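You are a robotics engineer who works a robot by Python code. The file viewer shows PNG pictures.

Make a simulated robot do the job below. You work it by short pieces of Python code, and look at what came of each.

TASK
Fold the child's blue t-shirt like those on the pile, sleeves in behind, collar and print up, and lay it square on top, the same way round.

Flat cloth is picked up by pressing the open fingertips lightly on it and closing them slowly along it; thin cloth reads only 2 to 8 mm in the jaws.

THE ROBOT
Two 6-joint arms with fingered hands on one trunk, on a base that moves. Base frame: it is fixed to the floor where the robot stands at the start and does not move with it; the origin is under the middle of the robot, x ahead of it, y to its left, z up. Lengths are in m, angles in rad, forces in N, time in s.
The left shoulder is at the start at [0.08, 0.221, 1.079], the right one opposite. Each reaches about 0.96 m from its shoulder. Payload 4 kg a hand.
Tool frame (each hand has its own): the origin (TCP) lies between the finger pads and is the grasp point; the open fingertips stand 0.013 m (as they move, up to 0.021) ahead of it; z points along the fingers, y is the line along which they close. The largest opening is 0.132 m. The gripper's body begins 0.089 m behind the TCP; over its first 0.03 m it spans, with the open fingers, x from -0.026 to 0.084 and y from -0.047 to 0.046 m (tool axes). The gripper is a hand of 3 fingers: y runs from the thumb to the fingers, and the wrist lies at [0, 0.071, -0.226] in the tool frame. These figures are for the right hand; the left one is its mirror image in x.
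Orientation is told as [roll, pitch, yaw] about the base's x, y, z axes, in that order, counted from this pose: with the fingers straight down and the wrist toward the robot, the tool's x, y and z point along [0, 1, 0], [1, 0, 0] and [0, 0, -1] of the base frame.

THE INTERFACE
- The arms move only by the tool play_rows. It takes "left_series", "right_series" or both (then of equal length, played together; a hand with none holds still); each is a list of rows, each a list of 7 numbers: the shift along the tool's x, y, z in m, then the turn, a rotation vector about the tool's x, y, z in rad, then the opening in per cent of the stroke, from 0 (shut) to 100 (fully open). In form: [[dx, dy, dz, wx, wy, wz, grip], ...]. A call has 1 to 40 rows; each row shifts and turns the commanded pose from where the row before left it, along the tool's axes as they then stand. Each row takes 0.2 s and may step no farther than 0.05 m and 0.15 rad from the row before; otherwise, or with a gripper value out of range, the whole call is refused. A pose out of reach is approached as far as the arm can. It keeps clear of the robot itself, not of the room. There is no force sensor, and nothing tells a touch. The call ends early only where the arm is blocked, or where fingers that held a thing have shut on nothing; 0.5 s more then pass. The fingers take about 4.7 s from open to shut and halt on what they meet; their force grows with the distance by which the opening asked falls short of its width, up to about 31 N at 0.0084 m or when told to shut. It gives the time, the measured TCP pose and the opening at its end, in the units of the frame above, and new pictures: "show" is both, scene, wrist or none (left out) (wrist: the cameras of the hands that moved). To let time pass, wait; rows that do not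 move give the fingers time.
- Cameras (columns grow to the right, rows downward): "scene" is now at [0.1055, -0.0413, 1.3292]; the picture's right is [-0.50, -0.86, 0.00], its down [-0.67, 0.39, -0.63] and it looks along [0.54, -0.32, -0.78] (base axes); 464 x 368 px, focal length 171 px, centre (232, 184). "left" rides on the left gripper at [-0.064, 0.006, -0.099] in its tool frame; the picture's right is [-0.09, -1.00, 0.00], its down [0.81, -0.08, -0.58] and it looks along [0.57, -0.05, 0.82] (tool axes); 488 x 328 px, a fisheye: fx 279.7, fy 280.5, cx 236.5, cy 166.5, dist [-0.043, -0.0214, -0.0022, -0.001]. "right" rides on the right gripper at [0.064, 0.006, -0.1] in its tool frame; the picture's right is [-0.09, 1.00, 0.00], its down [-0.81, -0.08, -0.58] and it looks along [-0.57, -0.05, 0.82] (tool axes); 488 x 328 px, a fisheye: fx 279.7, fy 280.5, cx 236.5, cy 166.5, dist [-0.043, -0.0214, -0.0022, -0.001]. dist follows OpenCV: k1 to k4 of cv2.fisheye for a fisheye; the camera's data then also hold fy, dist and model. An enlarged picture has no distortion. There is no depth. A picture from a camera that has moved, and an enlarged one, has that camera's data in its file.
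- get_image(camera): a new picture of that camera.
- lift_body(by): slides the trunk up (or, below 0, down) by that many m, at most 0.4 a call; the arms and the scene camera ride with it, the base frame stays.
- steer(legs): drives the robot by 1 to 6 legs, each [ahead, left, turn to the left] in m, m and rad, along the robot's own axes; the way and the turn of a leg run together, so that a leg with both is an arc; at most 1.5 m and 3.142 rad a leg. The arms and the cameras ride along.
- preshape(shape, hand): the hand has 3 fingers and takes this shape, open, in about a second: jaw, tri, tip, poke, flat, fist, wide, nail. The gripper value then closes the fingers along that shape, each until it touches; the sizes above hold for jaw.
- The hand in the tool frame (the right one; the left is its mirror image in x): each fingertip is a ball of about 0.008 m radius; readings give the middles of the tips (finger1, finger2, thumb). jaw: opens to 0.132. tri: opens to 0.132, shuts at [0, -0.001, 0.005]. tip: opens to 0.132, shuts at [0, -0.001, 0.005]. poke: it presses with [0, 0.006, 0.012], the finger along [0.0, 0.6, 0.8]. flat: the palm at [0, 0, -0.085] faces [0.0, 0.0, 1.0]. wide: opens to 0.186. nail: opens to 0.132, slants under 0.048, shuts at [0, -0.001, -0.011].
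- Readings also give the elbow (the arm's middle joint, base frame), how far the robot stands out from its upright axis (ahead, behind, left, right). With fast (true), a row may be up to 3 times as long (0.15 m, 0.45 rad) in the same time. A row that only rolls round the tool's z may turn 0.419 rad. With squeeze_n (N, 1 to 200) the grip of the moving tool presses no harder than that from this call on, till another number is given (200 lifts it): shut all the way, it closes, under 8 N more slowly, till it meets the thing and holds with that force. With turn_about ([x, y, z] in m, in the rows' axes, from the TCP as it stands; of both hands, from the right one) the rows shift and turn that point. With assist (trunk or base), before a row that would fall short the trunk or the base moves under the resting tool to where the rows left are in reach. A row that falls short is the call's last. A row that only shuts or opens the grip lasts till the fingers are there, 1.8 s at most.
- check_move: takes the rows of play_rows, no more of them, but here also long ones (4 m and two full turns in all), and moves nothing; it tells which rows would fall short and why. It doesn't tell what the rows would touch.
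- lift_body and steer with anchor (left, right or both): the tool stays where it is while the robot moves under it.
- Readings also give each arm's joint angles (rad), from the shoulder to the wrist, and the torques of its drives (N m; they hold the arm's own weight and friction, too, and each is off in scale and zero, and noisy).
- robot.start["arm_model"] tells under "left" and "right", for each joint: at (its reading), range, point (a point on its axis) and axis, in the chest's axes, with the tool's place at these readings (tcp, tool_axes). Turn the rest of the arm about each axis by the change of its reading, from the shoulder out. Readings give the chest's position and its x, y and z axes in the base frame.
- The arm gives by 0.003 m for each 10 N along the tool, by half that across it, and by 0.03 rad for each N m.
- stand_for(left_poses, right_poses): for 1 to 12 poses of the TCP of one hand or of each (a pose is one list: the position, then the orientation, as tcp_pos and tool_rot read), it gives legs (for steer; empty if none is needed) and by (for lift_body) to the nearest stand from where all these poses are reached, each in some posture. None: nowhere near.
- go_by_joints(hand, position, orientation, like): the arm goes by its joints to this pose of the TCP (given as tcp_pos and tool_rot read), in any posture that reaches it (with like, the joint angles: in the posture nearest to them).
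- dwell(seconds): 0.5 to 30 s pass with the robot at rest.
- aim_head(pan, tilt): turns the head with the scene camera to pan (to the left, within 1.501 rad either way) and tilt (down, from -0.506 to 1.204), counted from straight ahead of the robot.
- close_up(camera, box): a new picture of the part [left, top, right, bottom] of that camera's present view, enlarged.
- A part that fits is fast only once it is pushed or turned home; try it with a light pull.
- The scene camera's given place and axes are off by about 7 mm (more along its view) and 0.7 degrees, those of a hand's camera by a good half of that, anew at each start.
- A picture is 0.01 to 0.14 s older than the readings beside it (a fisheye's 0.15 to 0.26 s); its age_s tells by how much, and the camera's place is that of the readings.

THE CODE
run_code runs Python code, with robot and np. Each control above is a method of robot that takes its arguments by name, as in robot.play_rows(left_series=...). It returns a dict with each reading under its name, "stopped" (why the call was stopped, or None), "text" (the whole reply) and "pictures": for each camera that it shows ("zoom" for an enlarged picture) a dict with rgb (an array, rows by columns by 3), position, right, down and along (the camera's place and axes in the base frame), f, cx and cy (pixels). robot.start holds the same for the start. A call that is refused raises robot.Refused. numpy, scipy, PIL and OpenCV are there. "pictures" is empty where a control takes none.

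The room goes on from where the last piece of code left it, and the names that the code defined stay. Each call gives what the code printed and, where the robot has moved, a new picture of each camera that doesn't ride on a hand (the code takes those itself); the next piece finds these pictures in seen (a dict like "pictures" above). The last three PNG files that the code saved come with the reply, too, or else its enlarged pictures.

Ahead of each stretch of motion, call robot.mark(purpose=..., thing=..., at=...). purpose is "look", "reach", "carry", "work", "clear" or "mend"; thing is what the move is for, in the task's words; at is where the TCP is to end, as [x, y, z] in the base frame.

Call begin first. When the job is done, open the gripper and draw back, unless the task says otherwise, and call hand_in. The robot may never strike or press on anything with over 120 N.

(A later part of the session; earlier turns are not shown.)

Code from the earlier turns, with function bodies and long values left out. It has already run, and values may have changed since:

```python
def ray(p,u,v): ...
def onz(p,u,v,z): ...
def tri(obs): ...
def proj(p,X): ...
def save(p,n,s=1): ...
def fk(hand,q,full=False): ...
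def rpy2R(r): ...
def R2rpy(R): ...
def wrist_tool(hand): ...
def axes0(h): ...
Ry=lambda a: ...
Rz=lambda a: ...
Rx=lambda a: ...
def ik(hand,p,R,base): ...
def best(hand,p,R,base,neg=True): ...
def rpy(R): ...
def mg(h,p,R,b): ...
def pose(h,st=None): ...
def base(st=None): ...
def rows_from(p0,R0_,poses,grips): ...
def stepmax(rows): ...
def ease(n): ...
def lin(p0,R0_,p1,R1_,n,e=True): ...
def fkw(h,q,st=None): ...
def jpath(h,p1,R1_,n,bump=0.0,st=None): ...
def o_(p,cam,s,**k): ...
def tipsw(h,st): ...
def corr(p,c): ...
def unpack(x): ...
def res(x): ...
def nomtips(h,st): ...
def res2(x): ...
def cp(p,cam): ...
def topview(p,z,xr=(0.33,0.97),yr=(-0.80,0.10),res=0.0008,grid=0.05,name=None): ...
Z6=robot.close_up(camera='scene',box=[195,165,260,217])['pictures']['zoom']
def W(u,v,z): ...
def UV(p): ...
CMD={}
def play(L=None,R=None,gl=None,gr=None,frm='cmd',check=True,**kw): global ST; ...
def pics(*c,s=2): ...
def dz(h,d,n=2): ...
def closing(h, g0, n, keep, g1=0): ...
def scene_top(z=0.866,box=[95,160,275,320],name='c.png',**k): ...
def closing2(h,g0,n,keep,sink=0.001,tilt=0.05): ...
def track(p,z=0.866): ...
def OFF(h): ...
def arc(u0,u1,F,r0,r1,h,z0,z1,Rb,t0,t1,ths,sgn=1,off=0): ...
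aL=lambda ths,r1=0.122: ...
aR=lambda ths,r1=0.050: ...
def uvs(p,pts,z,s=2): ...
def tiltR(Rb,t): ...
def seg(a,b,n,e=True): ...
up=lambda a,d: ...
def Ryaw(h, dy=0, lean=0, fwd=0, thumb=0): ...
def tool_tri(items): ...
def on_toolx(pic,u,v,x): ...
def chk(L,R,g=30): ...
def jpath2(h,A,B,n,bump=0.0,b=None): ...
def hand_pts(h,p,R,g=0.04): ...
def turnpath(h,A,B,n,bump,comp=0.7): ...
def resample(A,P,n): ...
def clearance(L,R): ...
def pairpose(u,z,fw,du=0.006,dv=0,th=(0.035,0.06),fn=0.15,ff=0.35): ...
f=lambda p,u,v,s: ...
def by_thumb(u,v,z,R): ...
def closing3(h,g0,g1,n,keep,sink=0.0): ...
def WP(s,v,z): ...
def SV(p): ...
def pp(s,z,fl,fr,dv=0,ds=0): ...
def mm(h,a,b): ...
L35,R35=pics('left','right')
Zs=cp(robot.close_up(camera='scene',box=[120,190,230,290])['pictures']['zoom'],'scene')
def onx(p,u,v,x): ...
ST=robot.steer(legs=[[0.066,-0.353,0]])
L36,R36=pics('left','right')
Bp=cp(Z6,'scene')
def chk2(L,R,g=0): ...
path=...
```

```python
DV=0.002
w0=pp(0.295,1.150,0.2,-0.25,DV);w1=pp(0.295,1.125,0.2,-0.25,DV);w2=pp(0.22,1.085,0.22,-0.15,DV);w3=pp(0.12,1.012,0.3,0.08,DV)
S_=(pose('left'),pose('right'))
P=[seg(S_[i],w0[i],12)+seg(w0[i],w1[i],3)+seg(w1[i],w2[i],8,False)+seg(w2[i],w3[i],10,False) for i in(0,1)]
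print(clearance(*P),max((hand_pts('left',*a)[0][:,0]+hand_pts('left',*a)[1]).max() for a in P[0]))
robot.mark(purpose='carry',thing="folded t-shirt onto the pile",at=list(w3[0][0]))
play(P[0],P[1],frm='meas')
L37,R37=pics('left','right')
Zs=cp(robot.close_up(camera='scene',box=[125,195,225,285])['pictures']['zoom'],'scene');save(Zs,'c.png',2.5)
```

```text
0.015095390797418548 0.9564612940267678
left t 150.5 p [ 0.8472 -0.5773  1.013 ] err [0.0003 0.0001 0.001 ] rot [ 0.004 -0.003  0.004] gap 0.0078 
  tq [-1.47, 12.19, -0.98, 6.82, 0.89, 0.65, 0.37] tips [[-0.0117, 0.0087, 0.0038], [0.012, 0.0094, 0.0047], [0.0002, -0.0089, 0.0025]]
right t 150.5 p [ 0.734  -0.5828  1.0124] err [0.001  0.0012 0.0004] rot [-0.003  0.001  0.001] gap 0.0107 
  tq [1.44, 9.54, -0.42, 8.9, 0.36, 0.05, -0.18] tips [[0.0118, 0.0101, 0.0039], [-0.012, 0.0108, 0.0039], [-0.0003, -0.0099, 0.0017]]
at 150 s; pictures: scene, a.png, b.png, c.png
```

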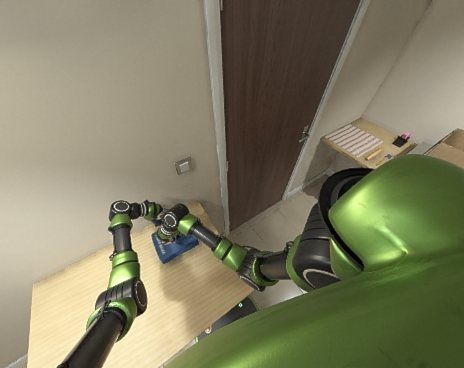

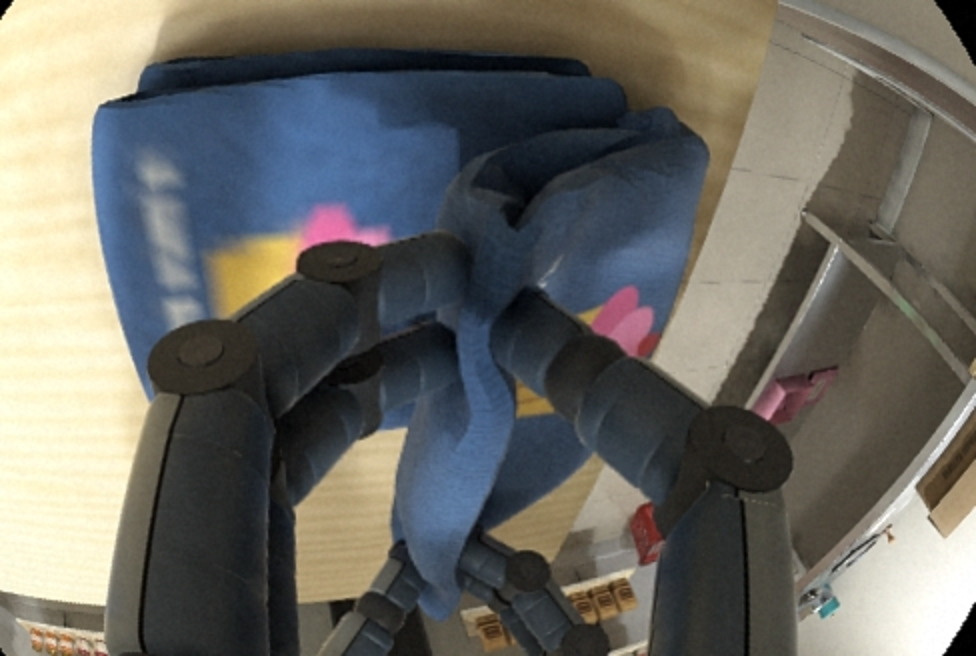

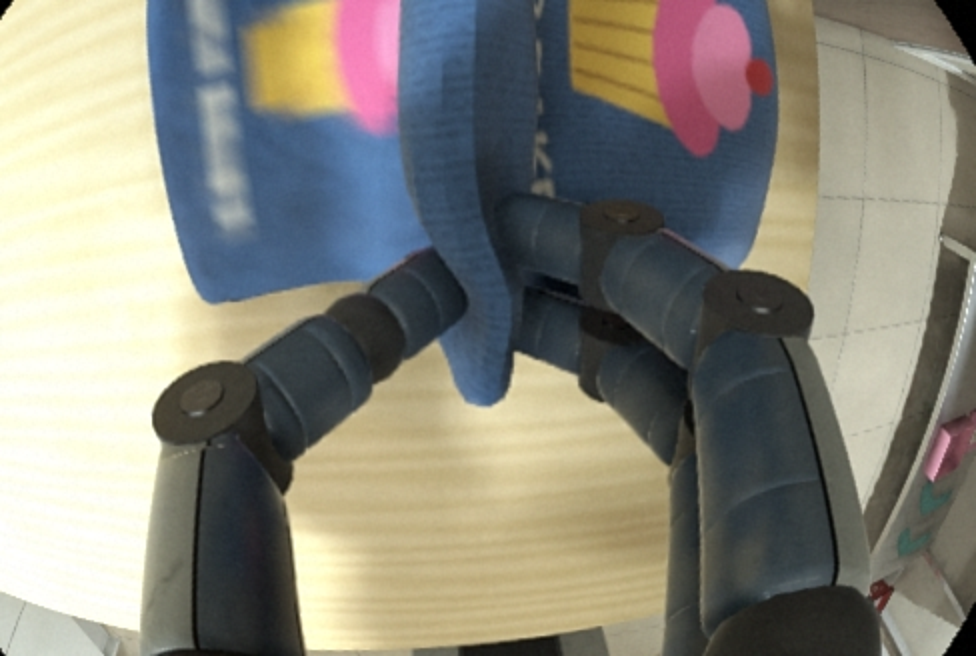

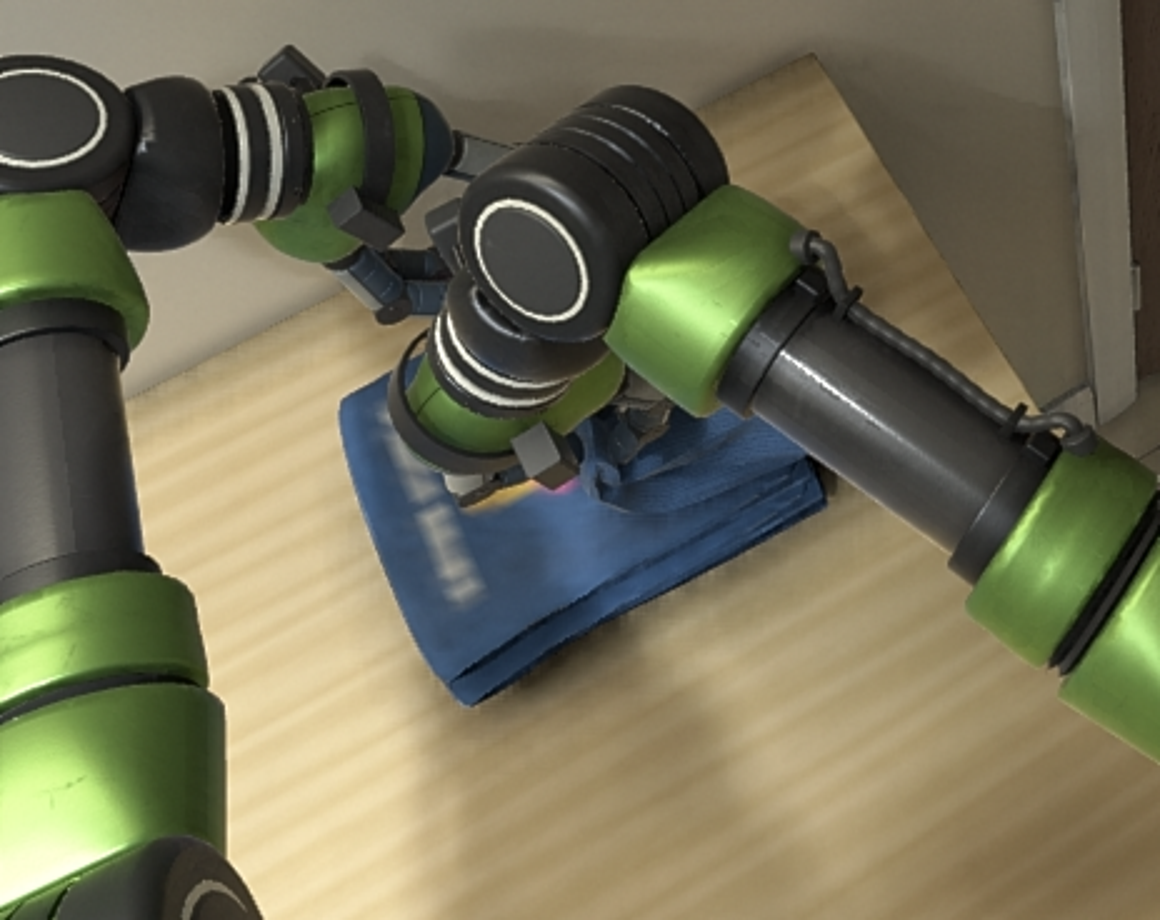

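```python
w4=pp(0.06,0.975,0.42,0.25,DV);w5=pp(0.022,0.955,0.55,0.38,DV)
P=[seg(w3[i],w4[i],7,False)+seg(w4[i],w5[i],6,False) for i in(0,1)]
print(clearance(*P))
robot.mark(purpose='carry',thing="folded t-shirt onto the pile",at=list(w5[0][0]))
play(P[0],P[1])
L38,R38=pics('left','right')
Zs=cp(robot.close_up(camera='scene',box=[125,195,225,285])['pictures']['zoom'],'scene');save(Zs,'c.png',2.5)
```

```text
0.012182152047215483
left t 153.9 p [ 0.8418 -0.4791  0.9559] err [0.0006 0.0004 0.0009] rot [-0.     0.002 -0.003] gap 0.0078 
  tq [-0.06, 13.01, -1.16, 5.33, 1.01, 0.23, 0.28] tips [[-0.0117, 0.0087, 0.0038], [0.012, 0.0094, 0.0047], [0.0002, -0.0089, 0.0025]]
right t 153.9 p [ 0.7278 -0.4852  0.9553] err [0.0004 0.001  0.0003] rot [0.    0.003 0.003] gap 0.0107 
  tq [1.24, 12.86, 0.33, 9.49, 0.0, 0.13, -0.17] tips [[0.0118, 0.0105, 0.0044], [-0.0119, 0.0119, 0.0053], [0.0001, -0.0078, 0.0015]]
at 155 s; pictures: scene, a.png, b.png, c.png
```

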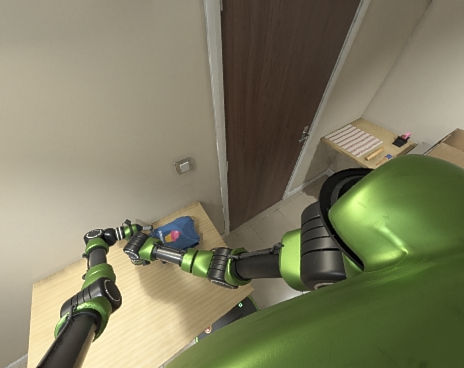

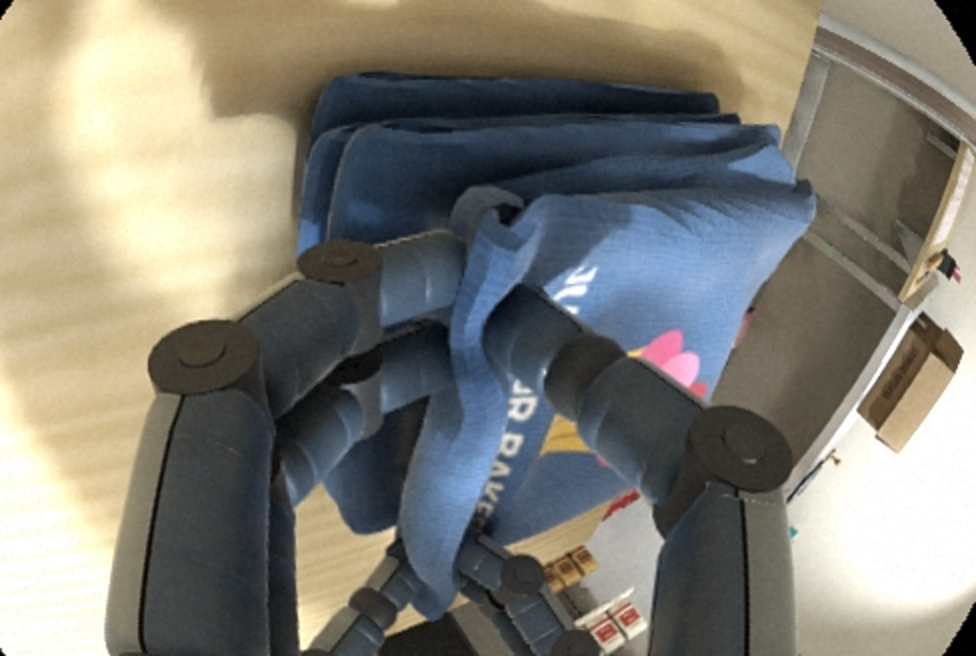

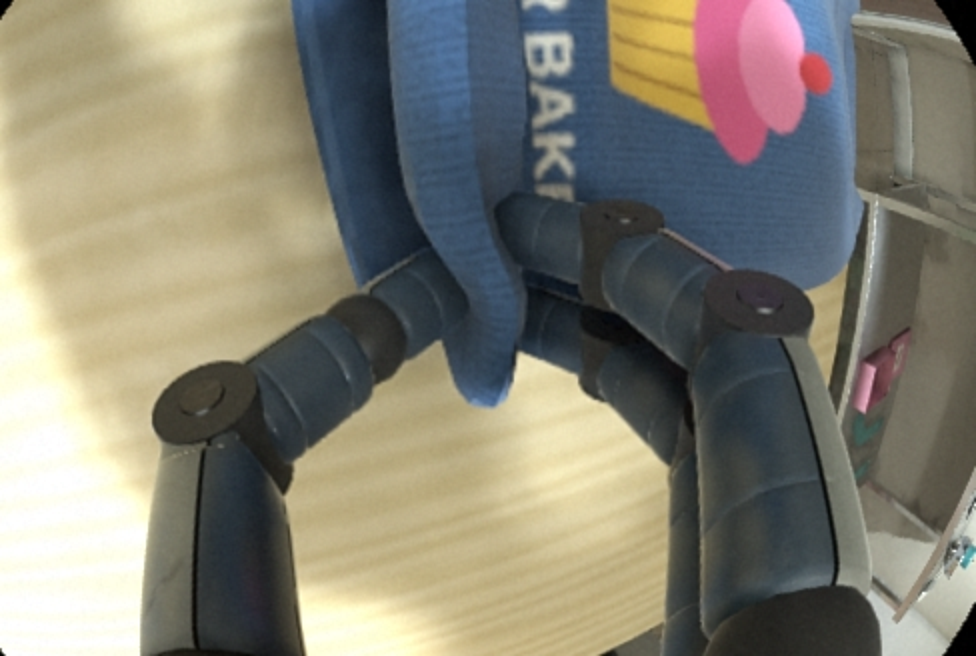

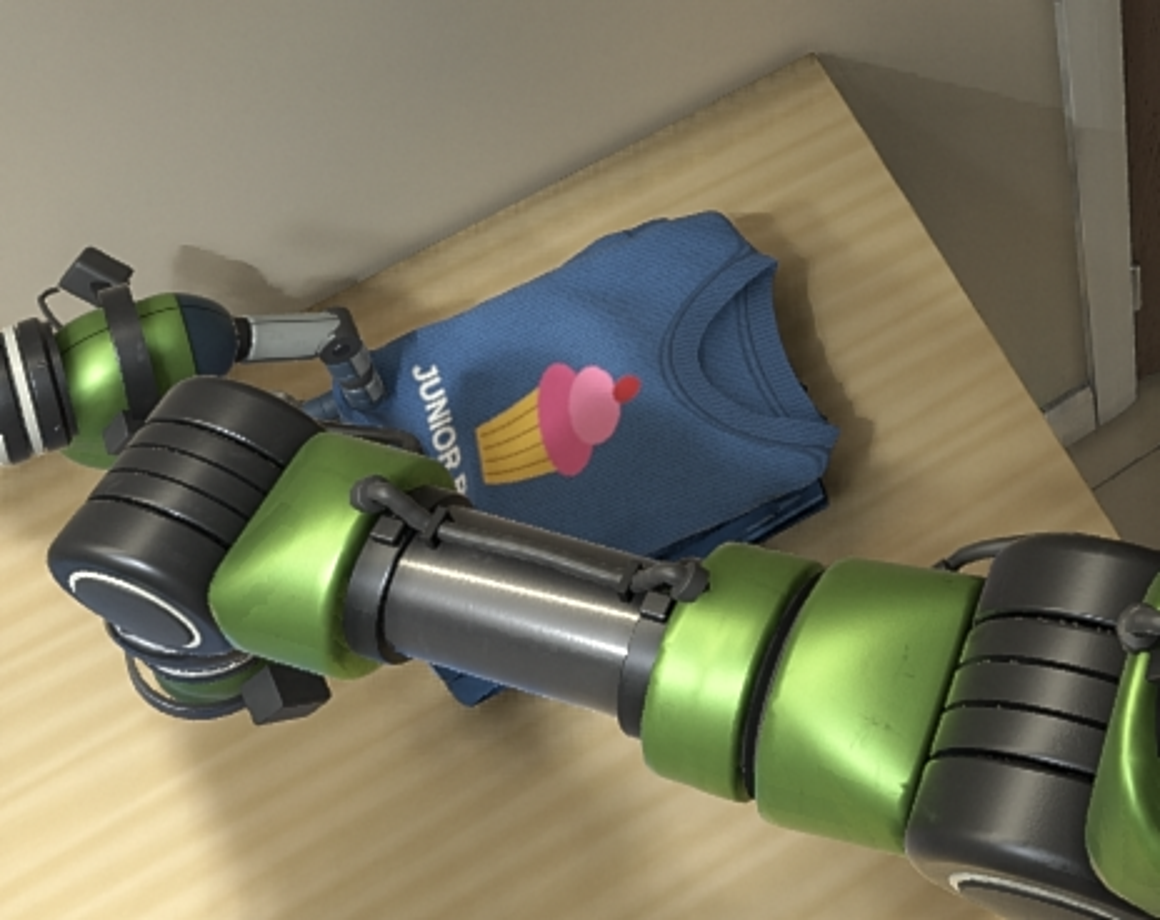

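```python
X,e=tri([f(Zs,627,388,2.5),f(R38,816,74,2)]);print('cherry',X,SV(X),e)
X,e=tri([f(Zs,483,484,2.5),f(R38,611,82,2)]);print('cup',X,SV(X),e)
for z in(0.92,0.93,0.94): print(z,[SV(onz(Zs,u/2.5,v/2.5,z)) for u,v in((778,264),(837,432),(715,212),(822,478),(560,268),(415,332),(660,548))])
print('pile bottom',SV(onz(Zs,827/2.5,504/2.5,0.864)),SV(onz(Zs,470/2.5,707/2.5,0.868)), 'before',SV(onz(Bp,921/2.5,636/2.5,0.864)),SV(onz(Bp,432/2.5,877/2.5,0.868)))
print('L far side',[SV(onz(L38,u/2,v/2,z)) for u,v,z in((812,185,0.945),(650,192,0.945),(540,197,0.945),(775,143,0.93),(778,127,0.918),(370,126,0.918))])
Zt=cp(robot.close_up(camera='scene',box=[165,208,207,248])['pictures']['zoom'],'scene');save(Zt,'a.png',2.5)
save(robot.close_up(camera='left',box=[210,30,420,150])['pictures']['zoom'],'b.png',2)
```

```text
cherry [ 0.7771 -0.6046  0.9568] [ 0.1431 -0.0122] [0.00035957777081664237, 0.0003595777708164573]
cup [ 0.7698 -0.5247  0.9509] [ 0.063  -0.0149] [0.0006447819088423172, 0.0006447819088422209]
0.92 [array([0.2422, 0.0263]), array([ 0.224 , -0.0794]), array([0.2271, 0.0766]), array([ 0.2061, -0.0969]), array([0.1397, 0.0938]), array([0.0589, 0.1026]), array([ 0.1214, -0.0824])]
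0.93 [array([0.2414, 0.0208]), array([ 0.2234, -0.0838]), array([0.2264, 0.0705]), array([ 0.2056, -0.1011]), array([0.14  , 0.0876]), array([0.0601, 0.0963]), array([ 0.1219, -0.0867])]
0.94 [array([0.2406, 0.0153]), array([ 0.2228, -0.0881]), array([0.2257, 0.0644]), array([ 0.2052, -0.1052]), array([0.1403, 0.0813]), array([0.0613, 0.0899]), array([ 0.1225, -0.091 ])]
pile bottom [ 0.204 -0.088] [ 0.0058 -0.079 ] before [ 0.2036 -0.0885] [ 0.0139 -0.0764]
L far side [array([0.195 , 0.0755]), array([0.081 , 0.0783]), array([0.0426, 0.0805]), array([0.1756, 0.0874]), array([0.1985, 0.0903]), array([0.0127, 0.09  ])]
at 157 s; pictures: a.png, b.png
```

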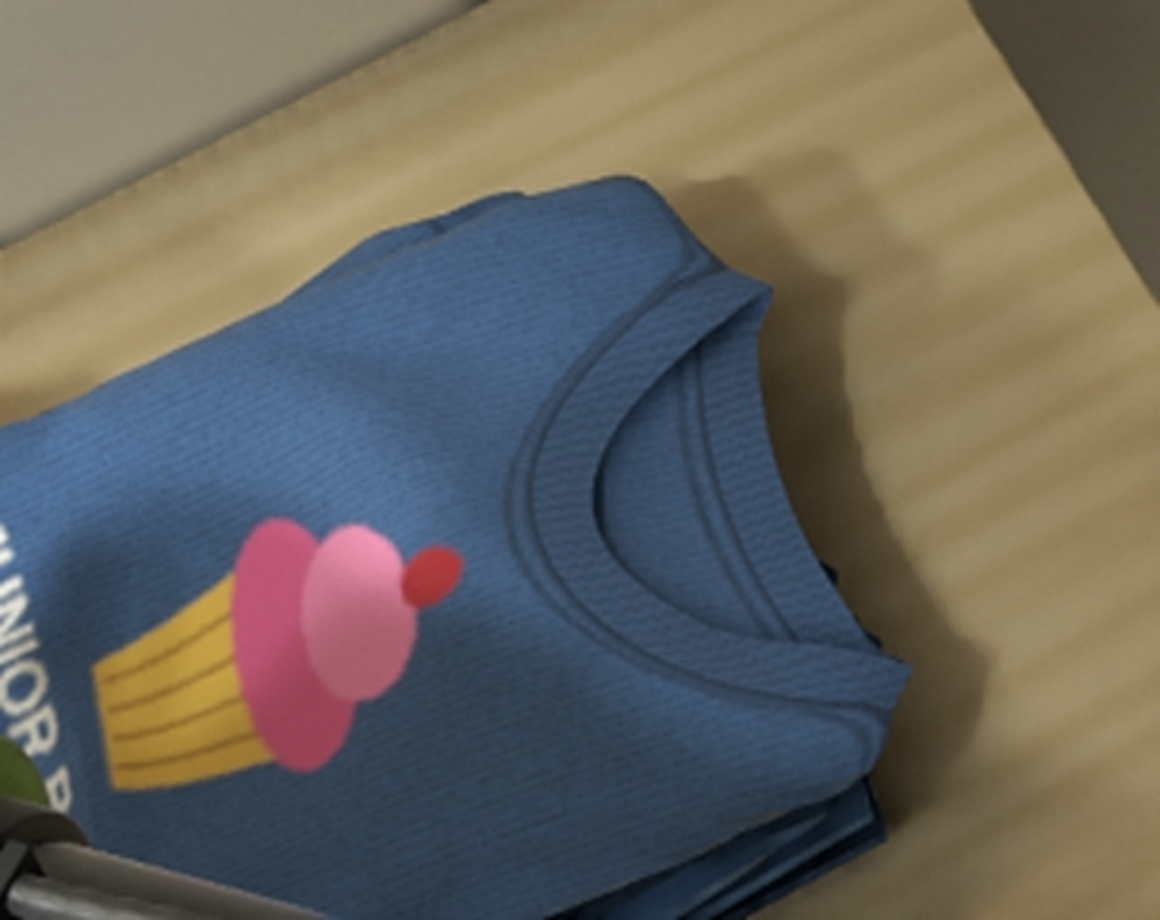

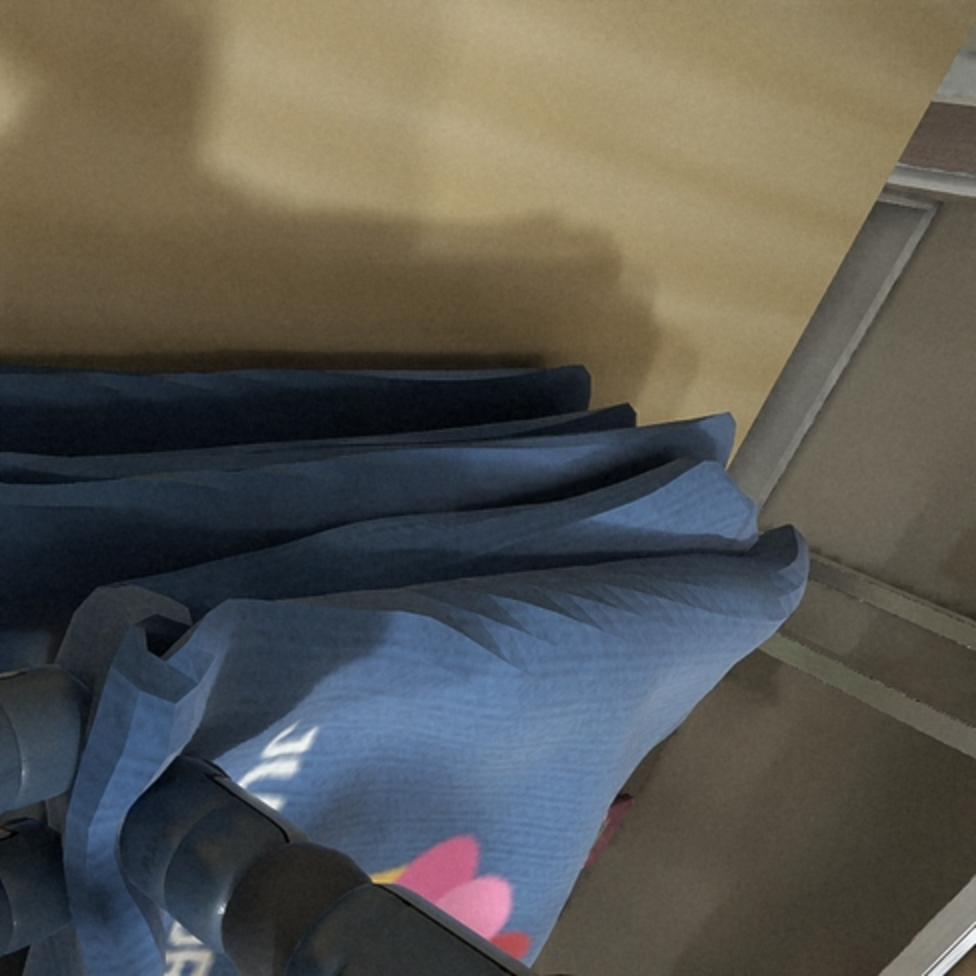

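```python
w6=pp(0.008,0.954,0.55,0.38,DV,ds=0.012)
P=[seg(w5[i],w6[i],5) for i in(0,1)]
robot.mark(purpose='carry',thing="square the folded t-shirt on the pile",at=list(w6[0][0]))
play(P[0],P[1])
L39,R39=pics('left','right')
Zs=cp(robot.close_up(camera='scene',box=[125,195,225,285])['pictures']['zoom'],'scene');save(Zs,'c.png',2.5)
```

```text
left t 159.5 p [ 0.8409 -0.4652  0.9543] err [0.0005 0.0004 0.0003] rot [-0.     0.002 -0.003] gap 0.0078 
  tq [-0.76, 13.2, -1.06, 5.62, 1.02, 0.23, 0.36] tips [[-0.0117, 0.0087, 0.0038], [0.012, 0.0094, 0.0047], [0.0002, -0.0089, 0.0025]]
right t 159.5 p [ 0.7282 -0.4831  0.9546] err [0.0009 0.0011 0.0006] rot [0.    0.003 0.005] gap 0.0107 
  tq [1.45, 12.22, 0.05, 9.33, -0.09, 0.07, -0.16] tips [[0.0118, 0.0105, 0.0044], [-0.0119, 0.0119, 0.0053], [0.0001, -0.0078, 0.0015]]
at 160 s; pictures: scene, a.png, b.png, c.png
```

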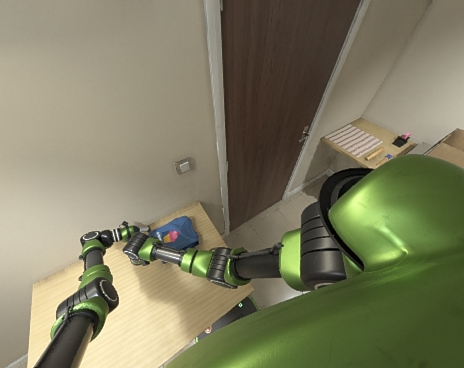

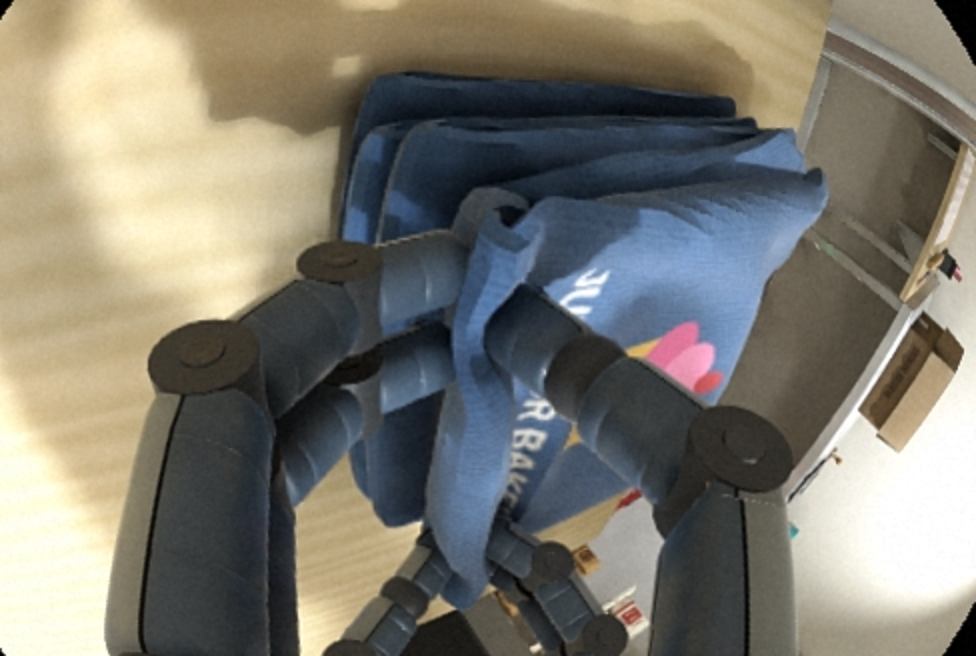

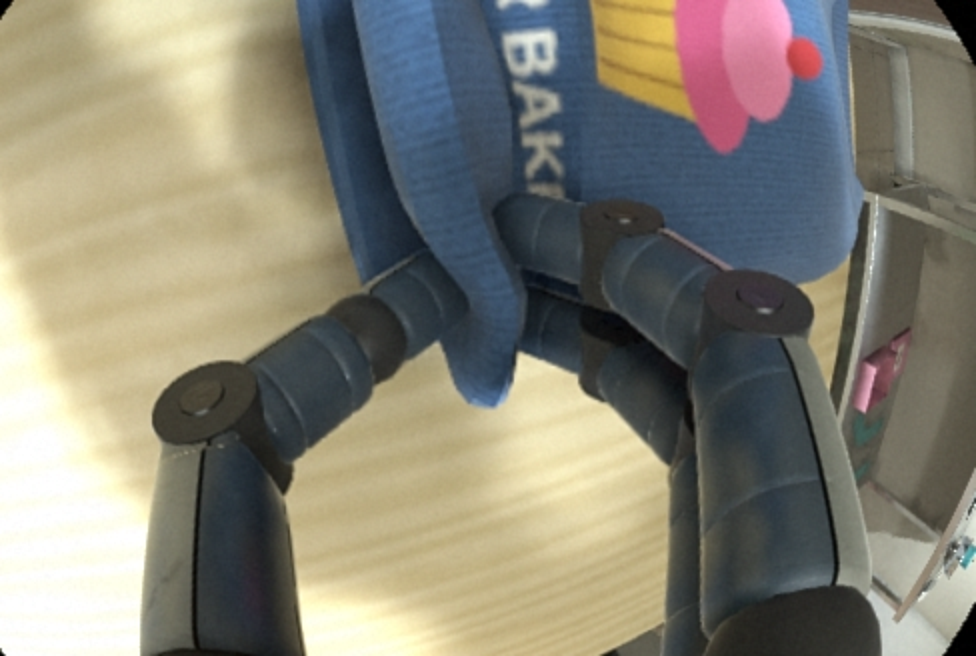

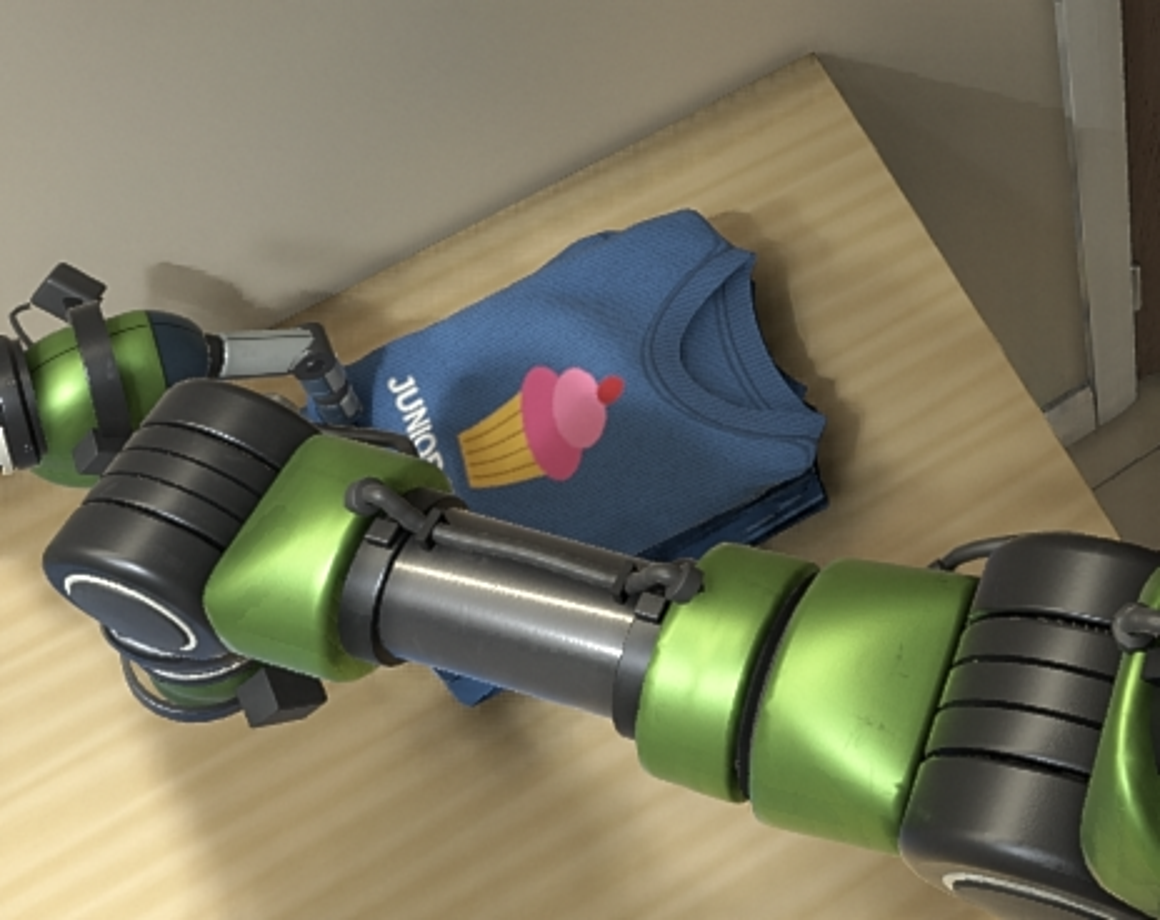

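```python
X,e=tri([f(Zs,611,390,2.5),f(R39,804,59,2)]);print('cherry',X,SV(X),e)
X,e=tri([f(Zs,470,488,2.5),f(R39,601,79,2)]);print('cup',X,SV(X),e)
X,e=tri([f(Zs,688,210,2.5),f(L39,820,172,2)]);print('shF',X,SV(X),e)
X,e=tri([f(Zs,825,420,2.5),f(R39,863,190,2)]);print('colN',X,SV(X),e)
for z in(0.925,0.935): print(z,[SV(onz(Zs,u/2.5,v/2.5,z)) for u,v in((755,253),(825,420),(688,210),(812,468),(535,273),(385,345),(645,548))])
print('L far side',[SV(onz(L39,u/2,v/2,z)) for u,v,z in((820,172,0.945),(660,197,0.945),(550,197,0.945),(790,132,0.93),(650,158,0.93))])
```

```text
cherry [ 0.7814 -0.597   0.9551] [ 0.1358 -0.0074] [0.0005702654298260383, 0.0005702654298260385]
cup [ 0.7706 -0.5187  0.9521] [ 0.057  -0.0137] [0.0007194973747820567, 0.0007194973747819993]
shF [ 0.8704 -0.6696  0.9338] [0.2134 0.0772] [0.0013662574019488467, 0.001366257401948819]
colN [ 0.7253 -0.6875  0.9262] [ 0.2229 -0.0687] [0.003424783606701964, 0.003424783606702021]
0.925 [array([0.2342, 0.037 ]), array([ 0.2216, -0.0722]), array([0.2145, 0.0834]), array([ 0.204 , -0.0914]), array([0.1271, 0.0957]), array([0.0434, 0.1013]), array([ 0.1155, -0.0803])]
0.935 [array([0.2334, 0.0313]), array([ 0.221 , -0.0767]), array([0.214 , 0.0772]), array([ 0.2036, -0.0957]), array([0.1275, 0.0893]), array([0.0448, 0.0949]), array([ 0.116 , -0.0847])]
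L far side [array([0.1812, 0.0828]), array([0.0704, 0.0772]), array([0.0304, 0.081 ]), array([0.1697, 0.0937]), array([0.0807, 0.0817])]
at 160 s; pictures: none, as the robot has not moved
```

```python
w7=pp(0.006,0.953,0.55,0.38,DV+0.003,ds=0.014)
w8=pp(-0.012,0.951,0.35,0.22,DV+0.003,ds=0.014)
P=[seg(w6[i],w7[i],2,False)+seg(w7[i],w8[i],7,False) for i in(0,1)]
g=[0,0]+list(np.linspace(8,32,7))
robot.mark(purpose='clear',thing="let go of the folded t-shirt",at=list(w8[0][0]))
play(P[0],P[1],g,g)
L40,R40=pics('left','right')
Zs=cp(robot.close_up(camera='scene',box=[125,195,225,285])['pictures']['zoom'],'scene');save(Zs,'c.png',2.5)
```

```text
left t 162.0 p [ 0.8419 -0.4452  0.9516] err [-0.0003  0.0002  0.0006] rot [-0.    -0.001  0.004] gap 0.0412 
  tq [-0.79, 12.44, -1.1, 5.95, 0.86, 0.47, 0.46] tips [[-0.0121, 0.0289, 0.0052], [0.0116, 0.0286, 0.0039], [0.0002, -0.0297, 0.004]]
right t 162.0 p [ 0.7302 -0.4658  0.9514] err [0.001  0.0002 0.0004] rot [-0.001  0.    -0.002] gap 0.0403 
  tq [0.92, 12.12, 0.37, 9.33, -0.11, 0.29, -0.18] tips [[0.0119, 0.0283, 0.006], [-0.0112, 0.0289, 0.0065], [0.0003, -0.0293, 0.0045]]
at 162 s; pictures: scene, a.png, b.png, c.png
```

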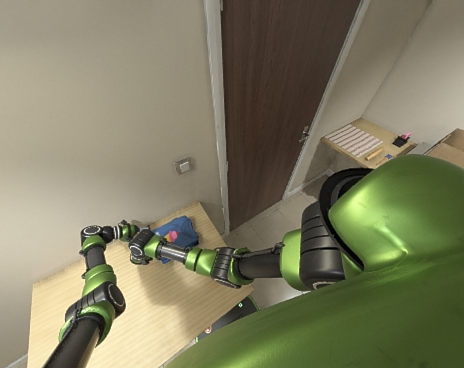

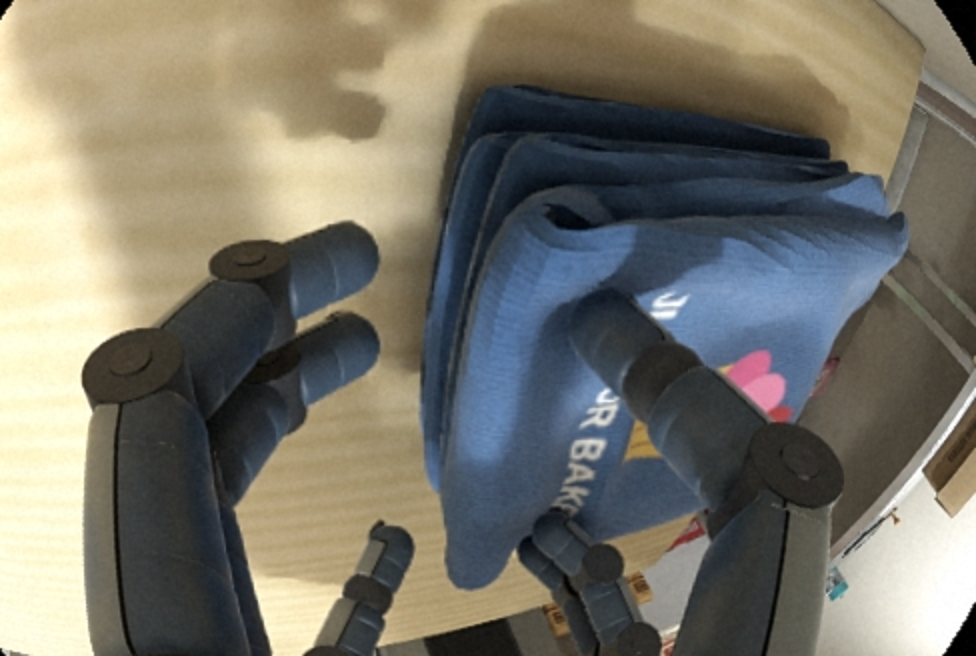

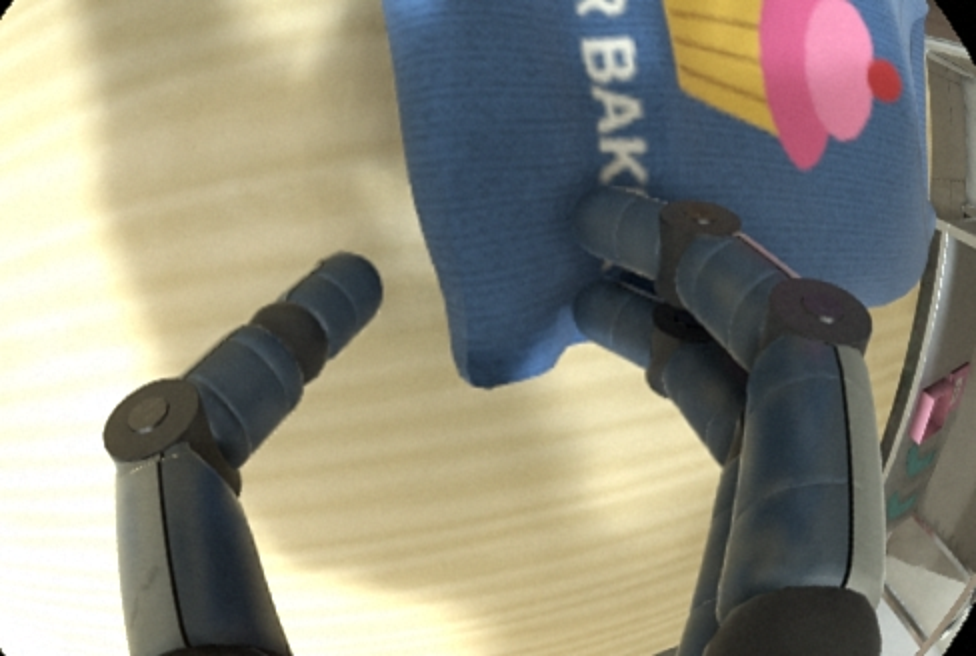

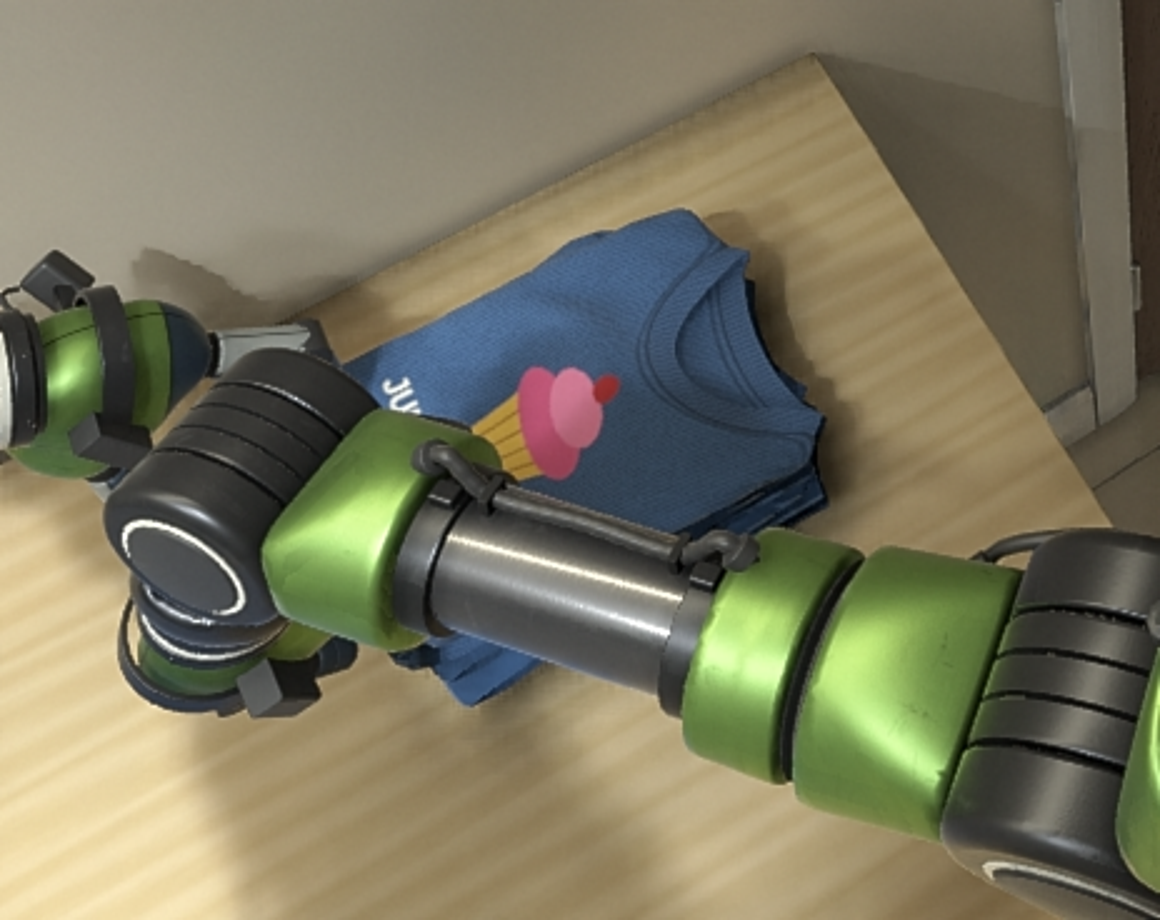

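```python
e0=pp(-0.018,1.0,0.35,0.1,DV,ds=0.016)
eL=(np.array([0.70,-0.34,1.04]),Ryaw('left',0.2,0,0.3));eR=(np.array([0.54,-0.70,1.04]),Ryaw('right',0.2,-0.1,-0.1))
PL_=seg(CMD['left'],e0[0],4,False)+seg(e0[0],eL,12);PR_=seg(CMD['right'],e0[1],4,False)+seg(e0[1],eR,12)
print([round(clearance([a],[b]),3) for a,b in zip(PL_,PR_)])
g=[32]*3+list(np.linspace(32,100,14)[1:])
robot.mark(purpose='clear',thing="draw back from the pile",at=list(eL[0]))
play(PL_,PR_,g,g)
Zs=cp(robot.close_up(camera='scene',box=[140,205,215,270])['pictures']['zoom'],'scene');save(Zs,'a.png',2.5)
L41=cp(robot.get_image(camera='left')['pictures']['left'],'left');save(L41,'b.png',2)
topview(Zs,0.94,xr=(0.65,0.93),yr=(-0.74,-0.41),res=0.0003,grid=0.02,name='c.png');
```

```text
[np.float64(0.019), np.float64(0.021), np.float64(0.023), np.float64(0.026), np.float64(0.04), np.float64(0.061), np.float64(0.084), np.float64(0.108), np.float64(0.138), np.float64(0.161), np.float64(0.187), np.float64(0.215), np.float64(0.242), np.float64(0.267), np.float64(0.289), np.float64(0.305)]
left t 166.6 p [ 0.7002 -0.3398  1.04  ] err [0.0002 0.0002 0.    ] rot [-0.003 -0.001  0.001] gap 0.1317 
  tq [-0.43, 7.34, -1.17, 6.25, 0.85, 0.59, 0.3] tips [[-0.0123, 0.0747, 0.0051], [0.0122, 0.074, 0.0052], [-0.0006, -0.0762, 0.0039]]
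right t 166.6 p [ 0.541  -0.6997  1.0408] err [0.001  0.0003 0.0008] rot [-0.004  0.    -0.001] gap 0.1319 
  tq [1.46, 0.64, 0.01, 9.89, 0.36, 0.15, -0.06] tips [[0.0117, 0.074, 0.0048], [-0.0127, 0.0735, 0.0043], [0.0, -0.075, 0.0031]]
at 167 s; pictures: scene, a.png, b.png, c.png
```

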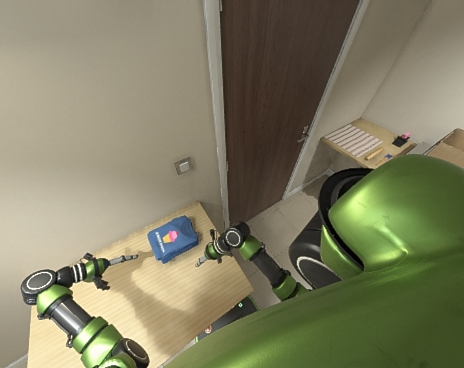

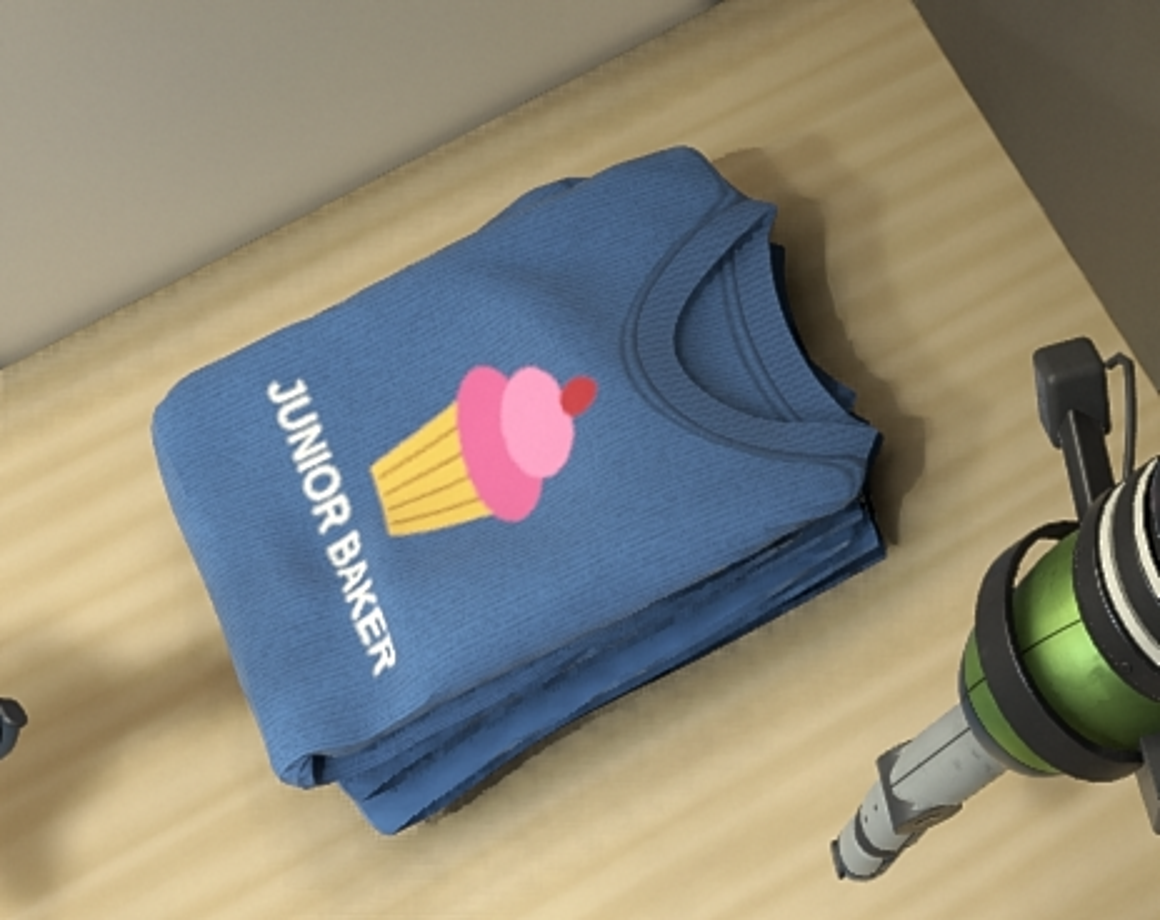

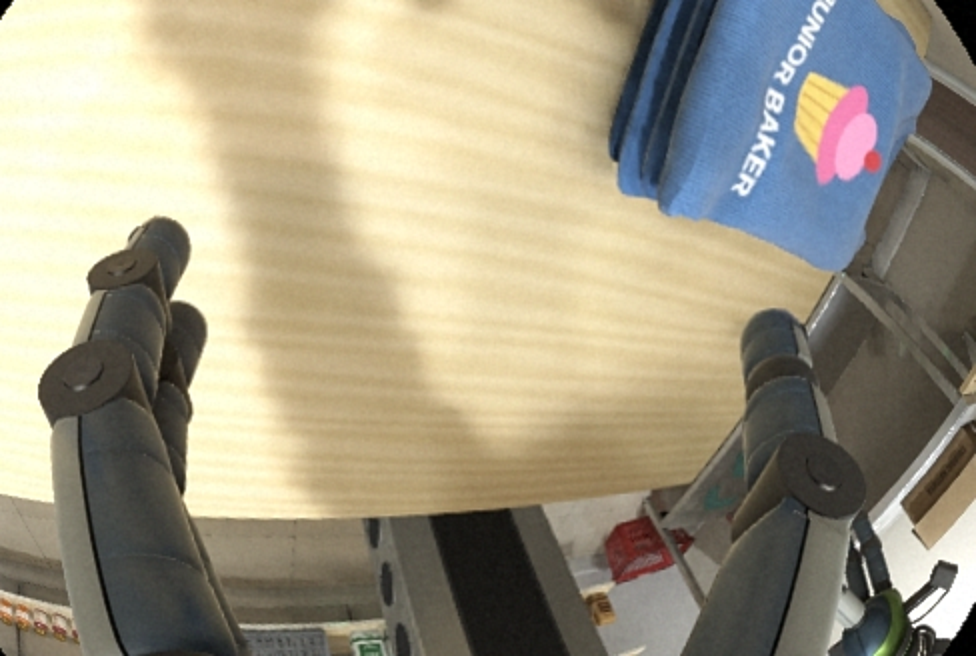

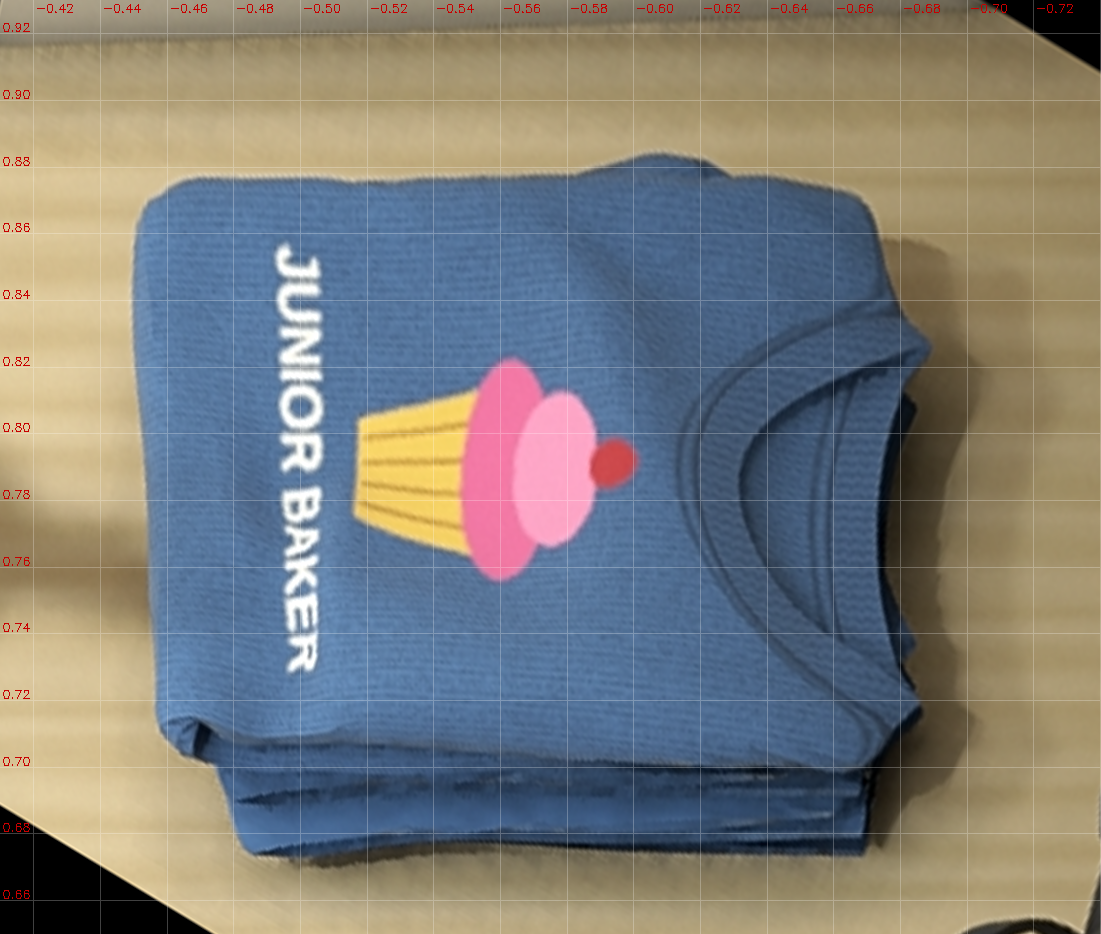

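```python
pts=dict(foldF=(152,420),foldN=(283,780),colF=(777,206),colN=(880,432),shF=(685,147),shN=(856,497),farMid=(400,272),nearMid=(620,610))
for k,(u,v) in pts.items(): print(k,SV(onz(Zs,u/2.5,v/2.5,0.938)))
X,e=tri([f(Zs,579,396,2.5),f(L41,872,161,2)]);print('cherry',X,SV(X),e)
X,e=tri([f(Zs,392,536,2.5),f(L41,794,128,2)]);print('cup',X,SV(X),e)
print('pile bottom corners',SV(onz(Zs,886/2.5,556/2.5,0.864)),SV(onz(Zs,388/2.5,835/2.5,0.868)))
save(robot.close_up(camera='left',box=[290,0,480,150])['pictures']['zoom'],'a.png',2)
save(robot.close_up(camera='scene',box=[150,228,205,268])['pictures']['zoom'],'b.png',2.5)
```

```text
foldF [-0.0041  0.0855]
foldN [-0.0065 -0.0697]
colF [0.2311 0.0321]
colN [ 0.2216 -0.0755]
shF [0.2118 0.0777]
shN [ 0.2027 -0.0928]
farMid [0.0955 0.0906]
nearMid [ 0.1134 -0.0817]
cherry [ 0.7817 -0.595   0.9543] [ 0.1338 -0.007 ] [0.0009362519540688303, 0.0009362519540685377]
cup [ 0.7693 -0.5179  0.9483] [ 0.0561 -0.0149] [0.0008323908394889157, 0.0008323908394888206]
pile bottom corners [ 0.2045 -0.0888] [ 0.0052 -0.0783]
at 167 s; pictures: a.png, b.png
```

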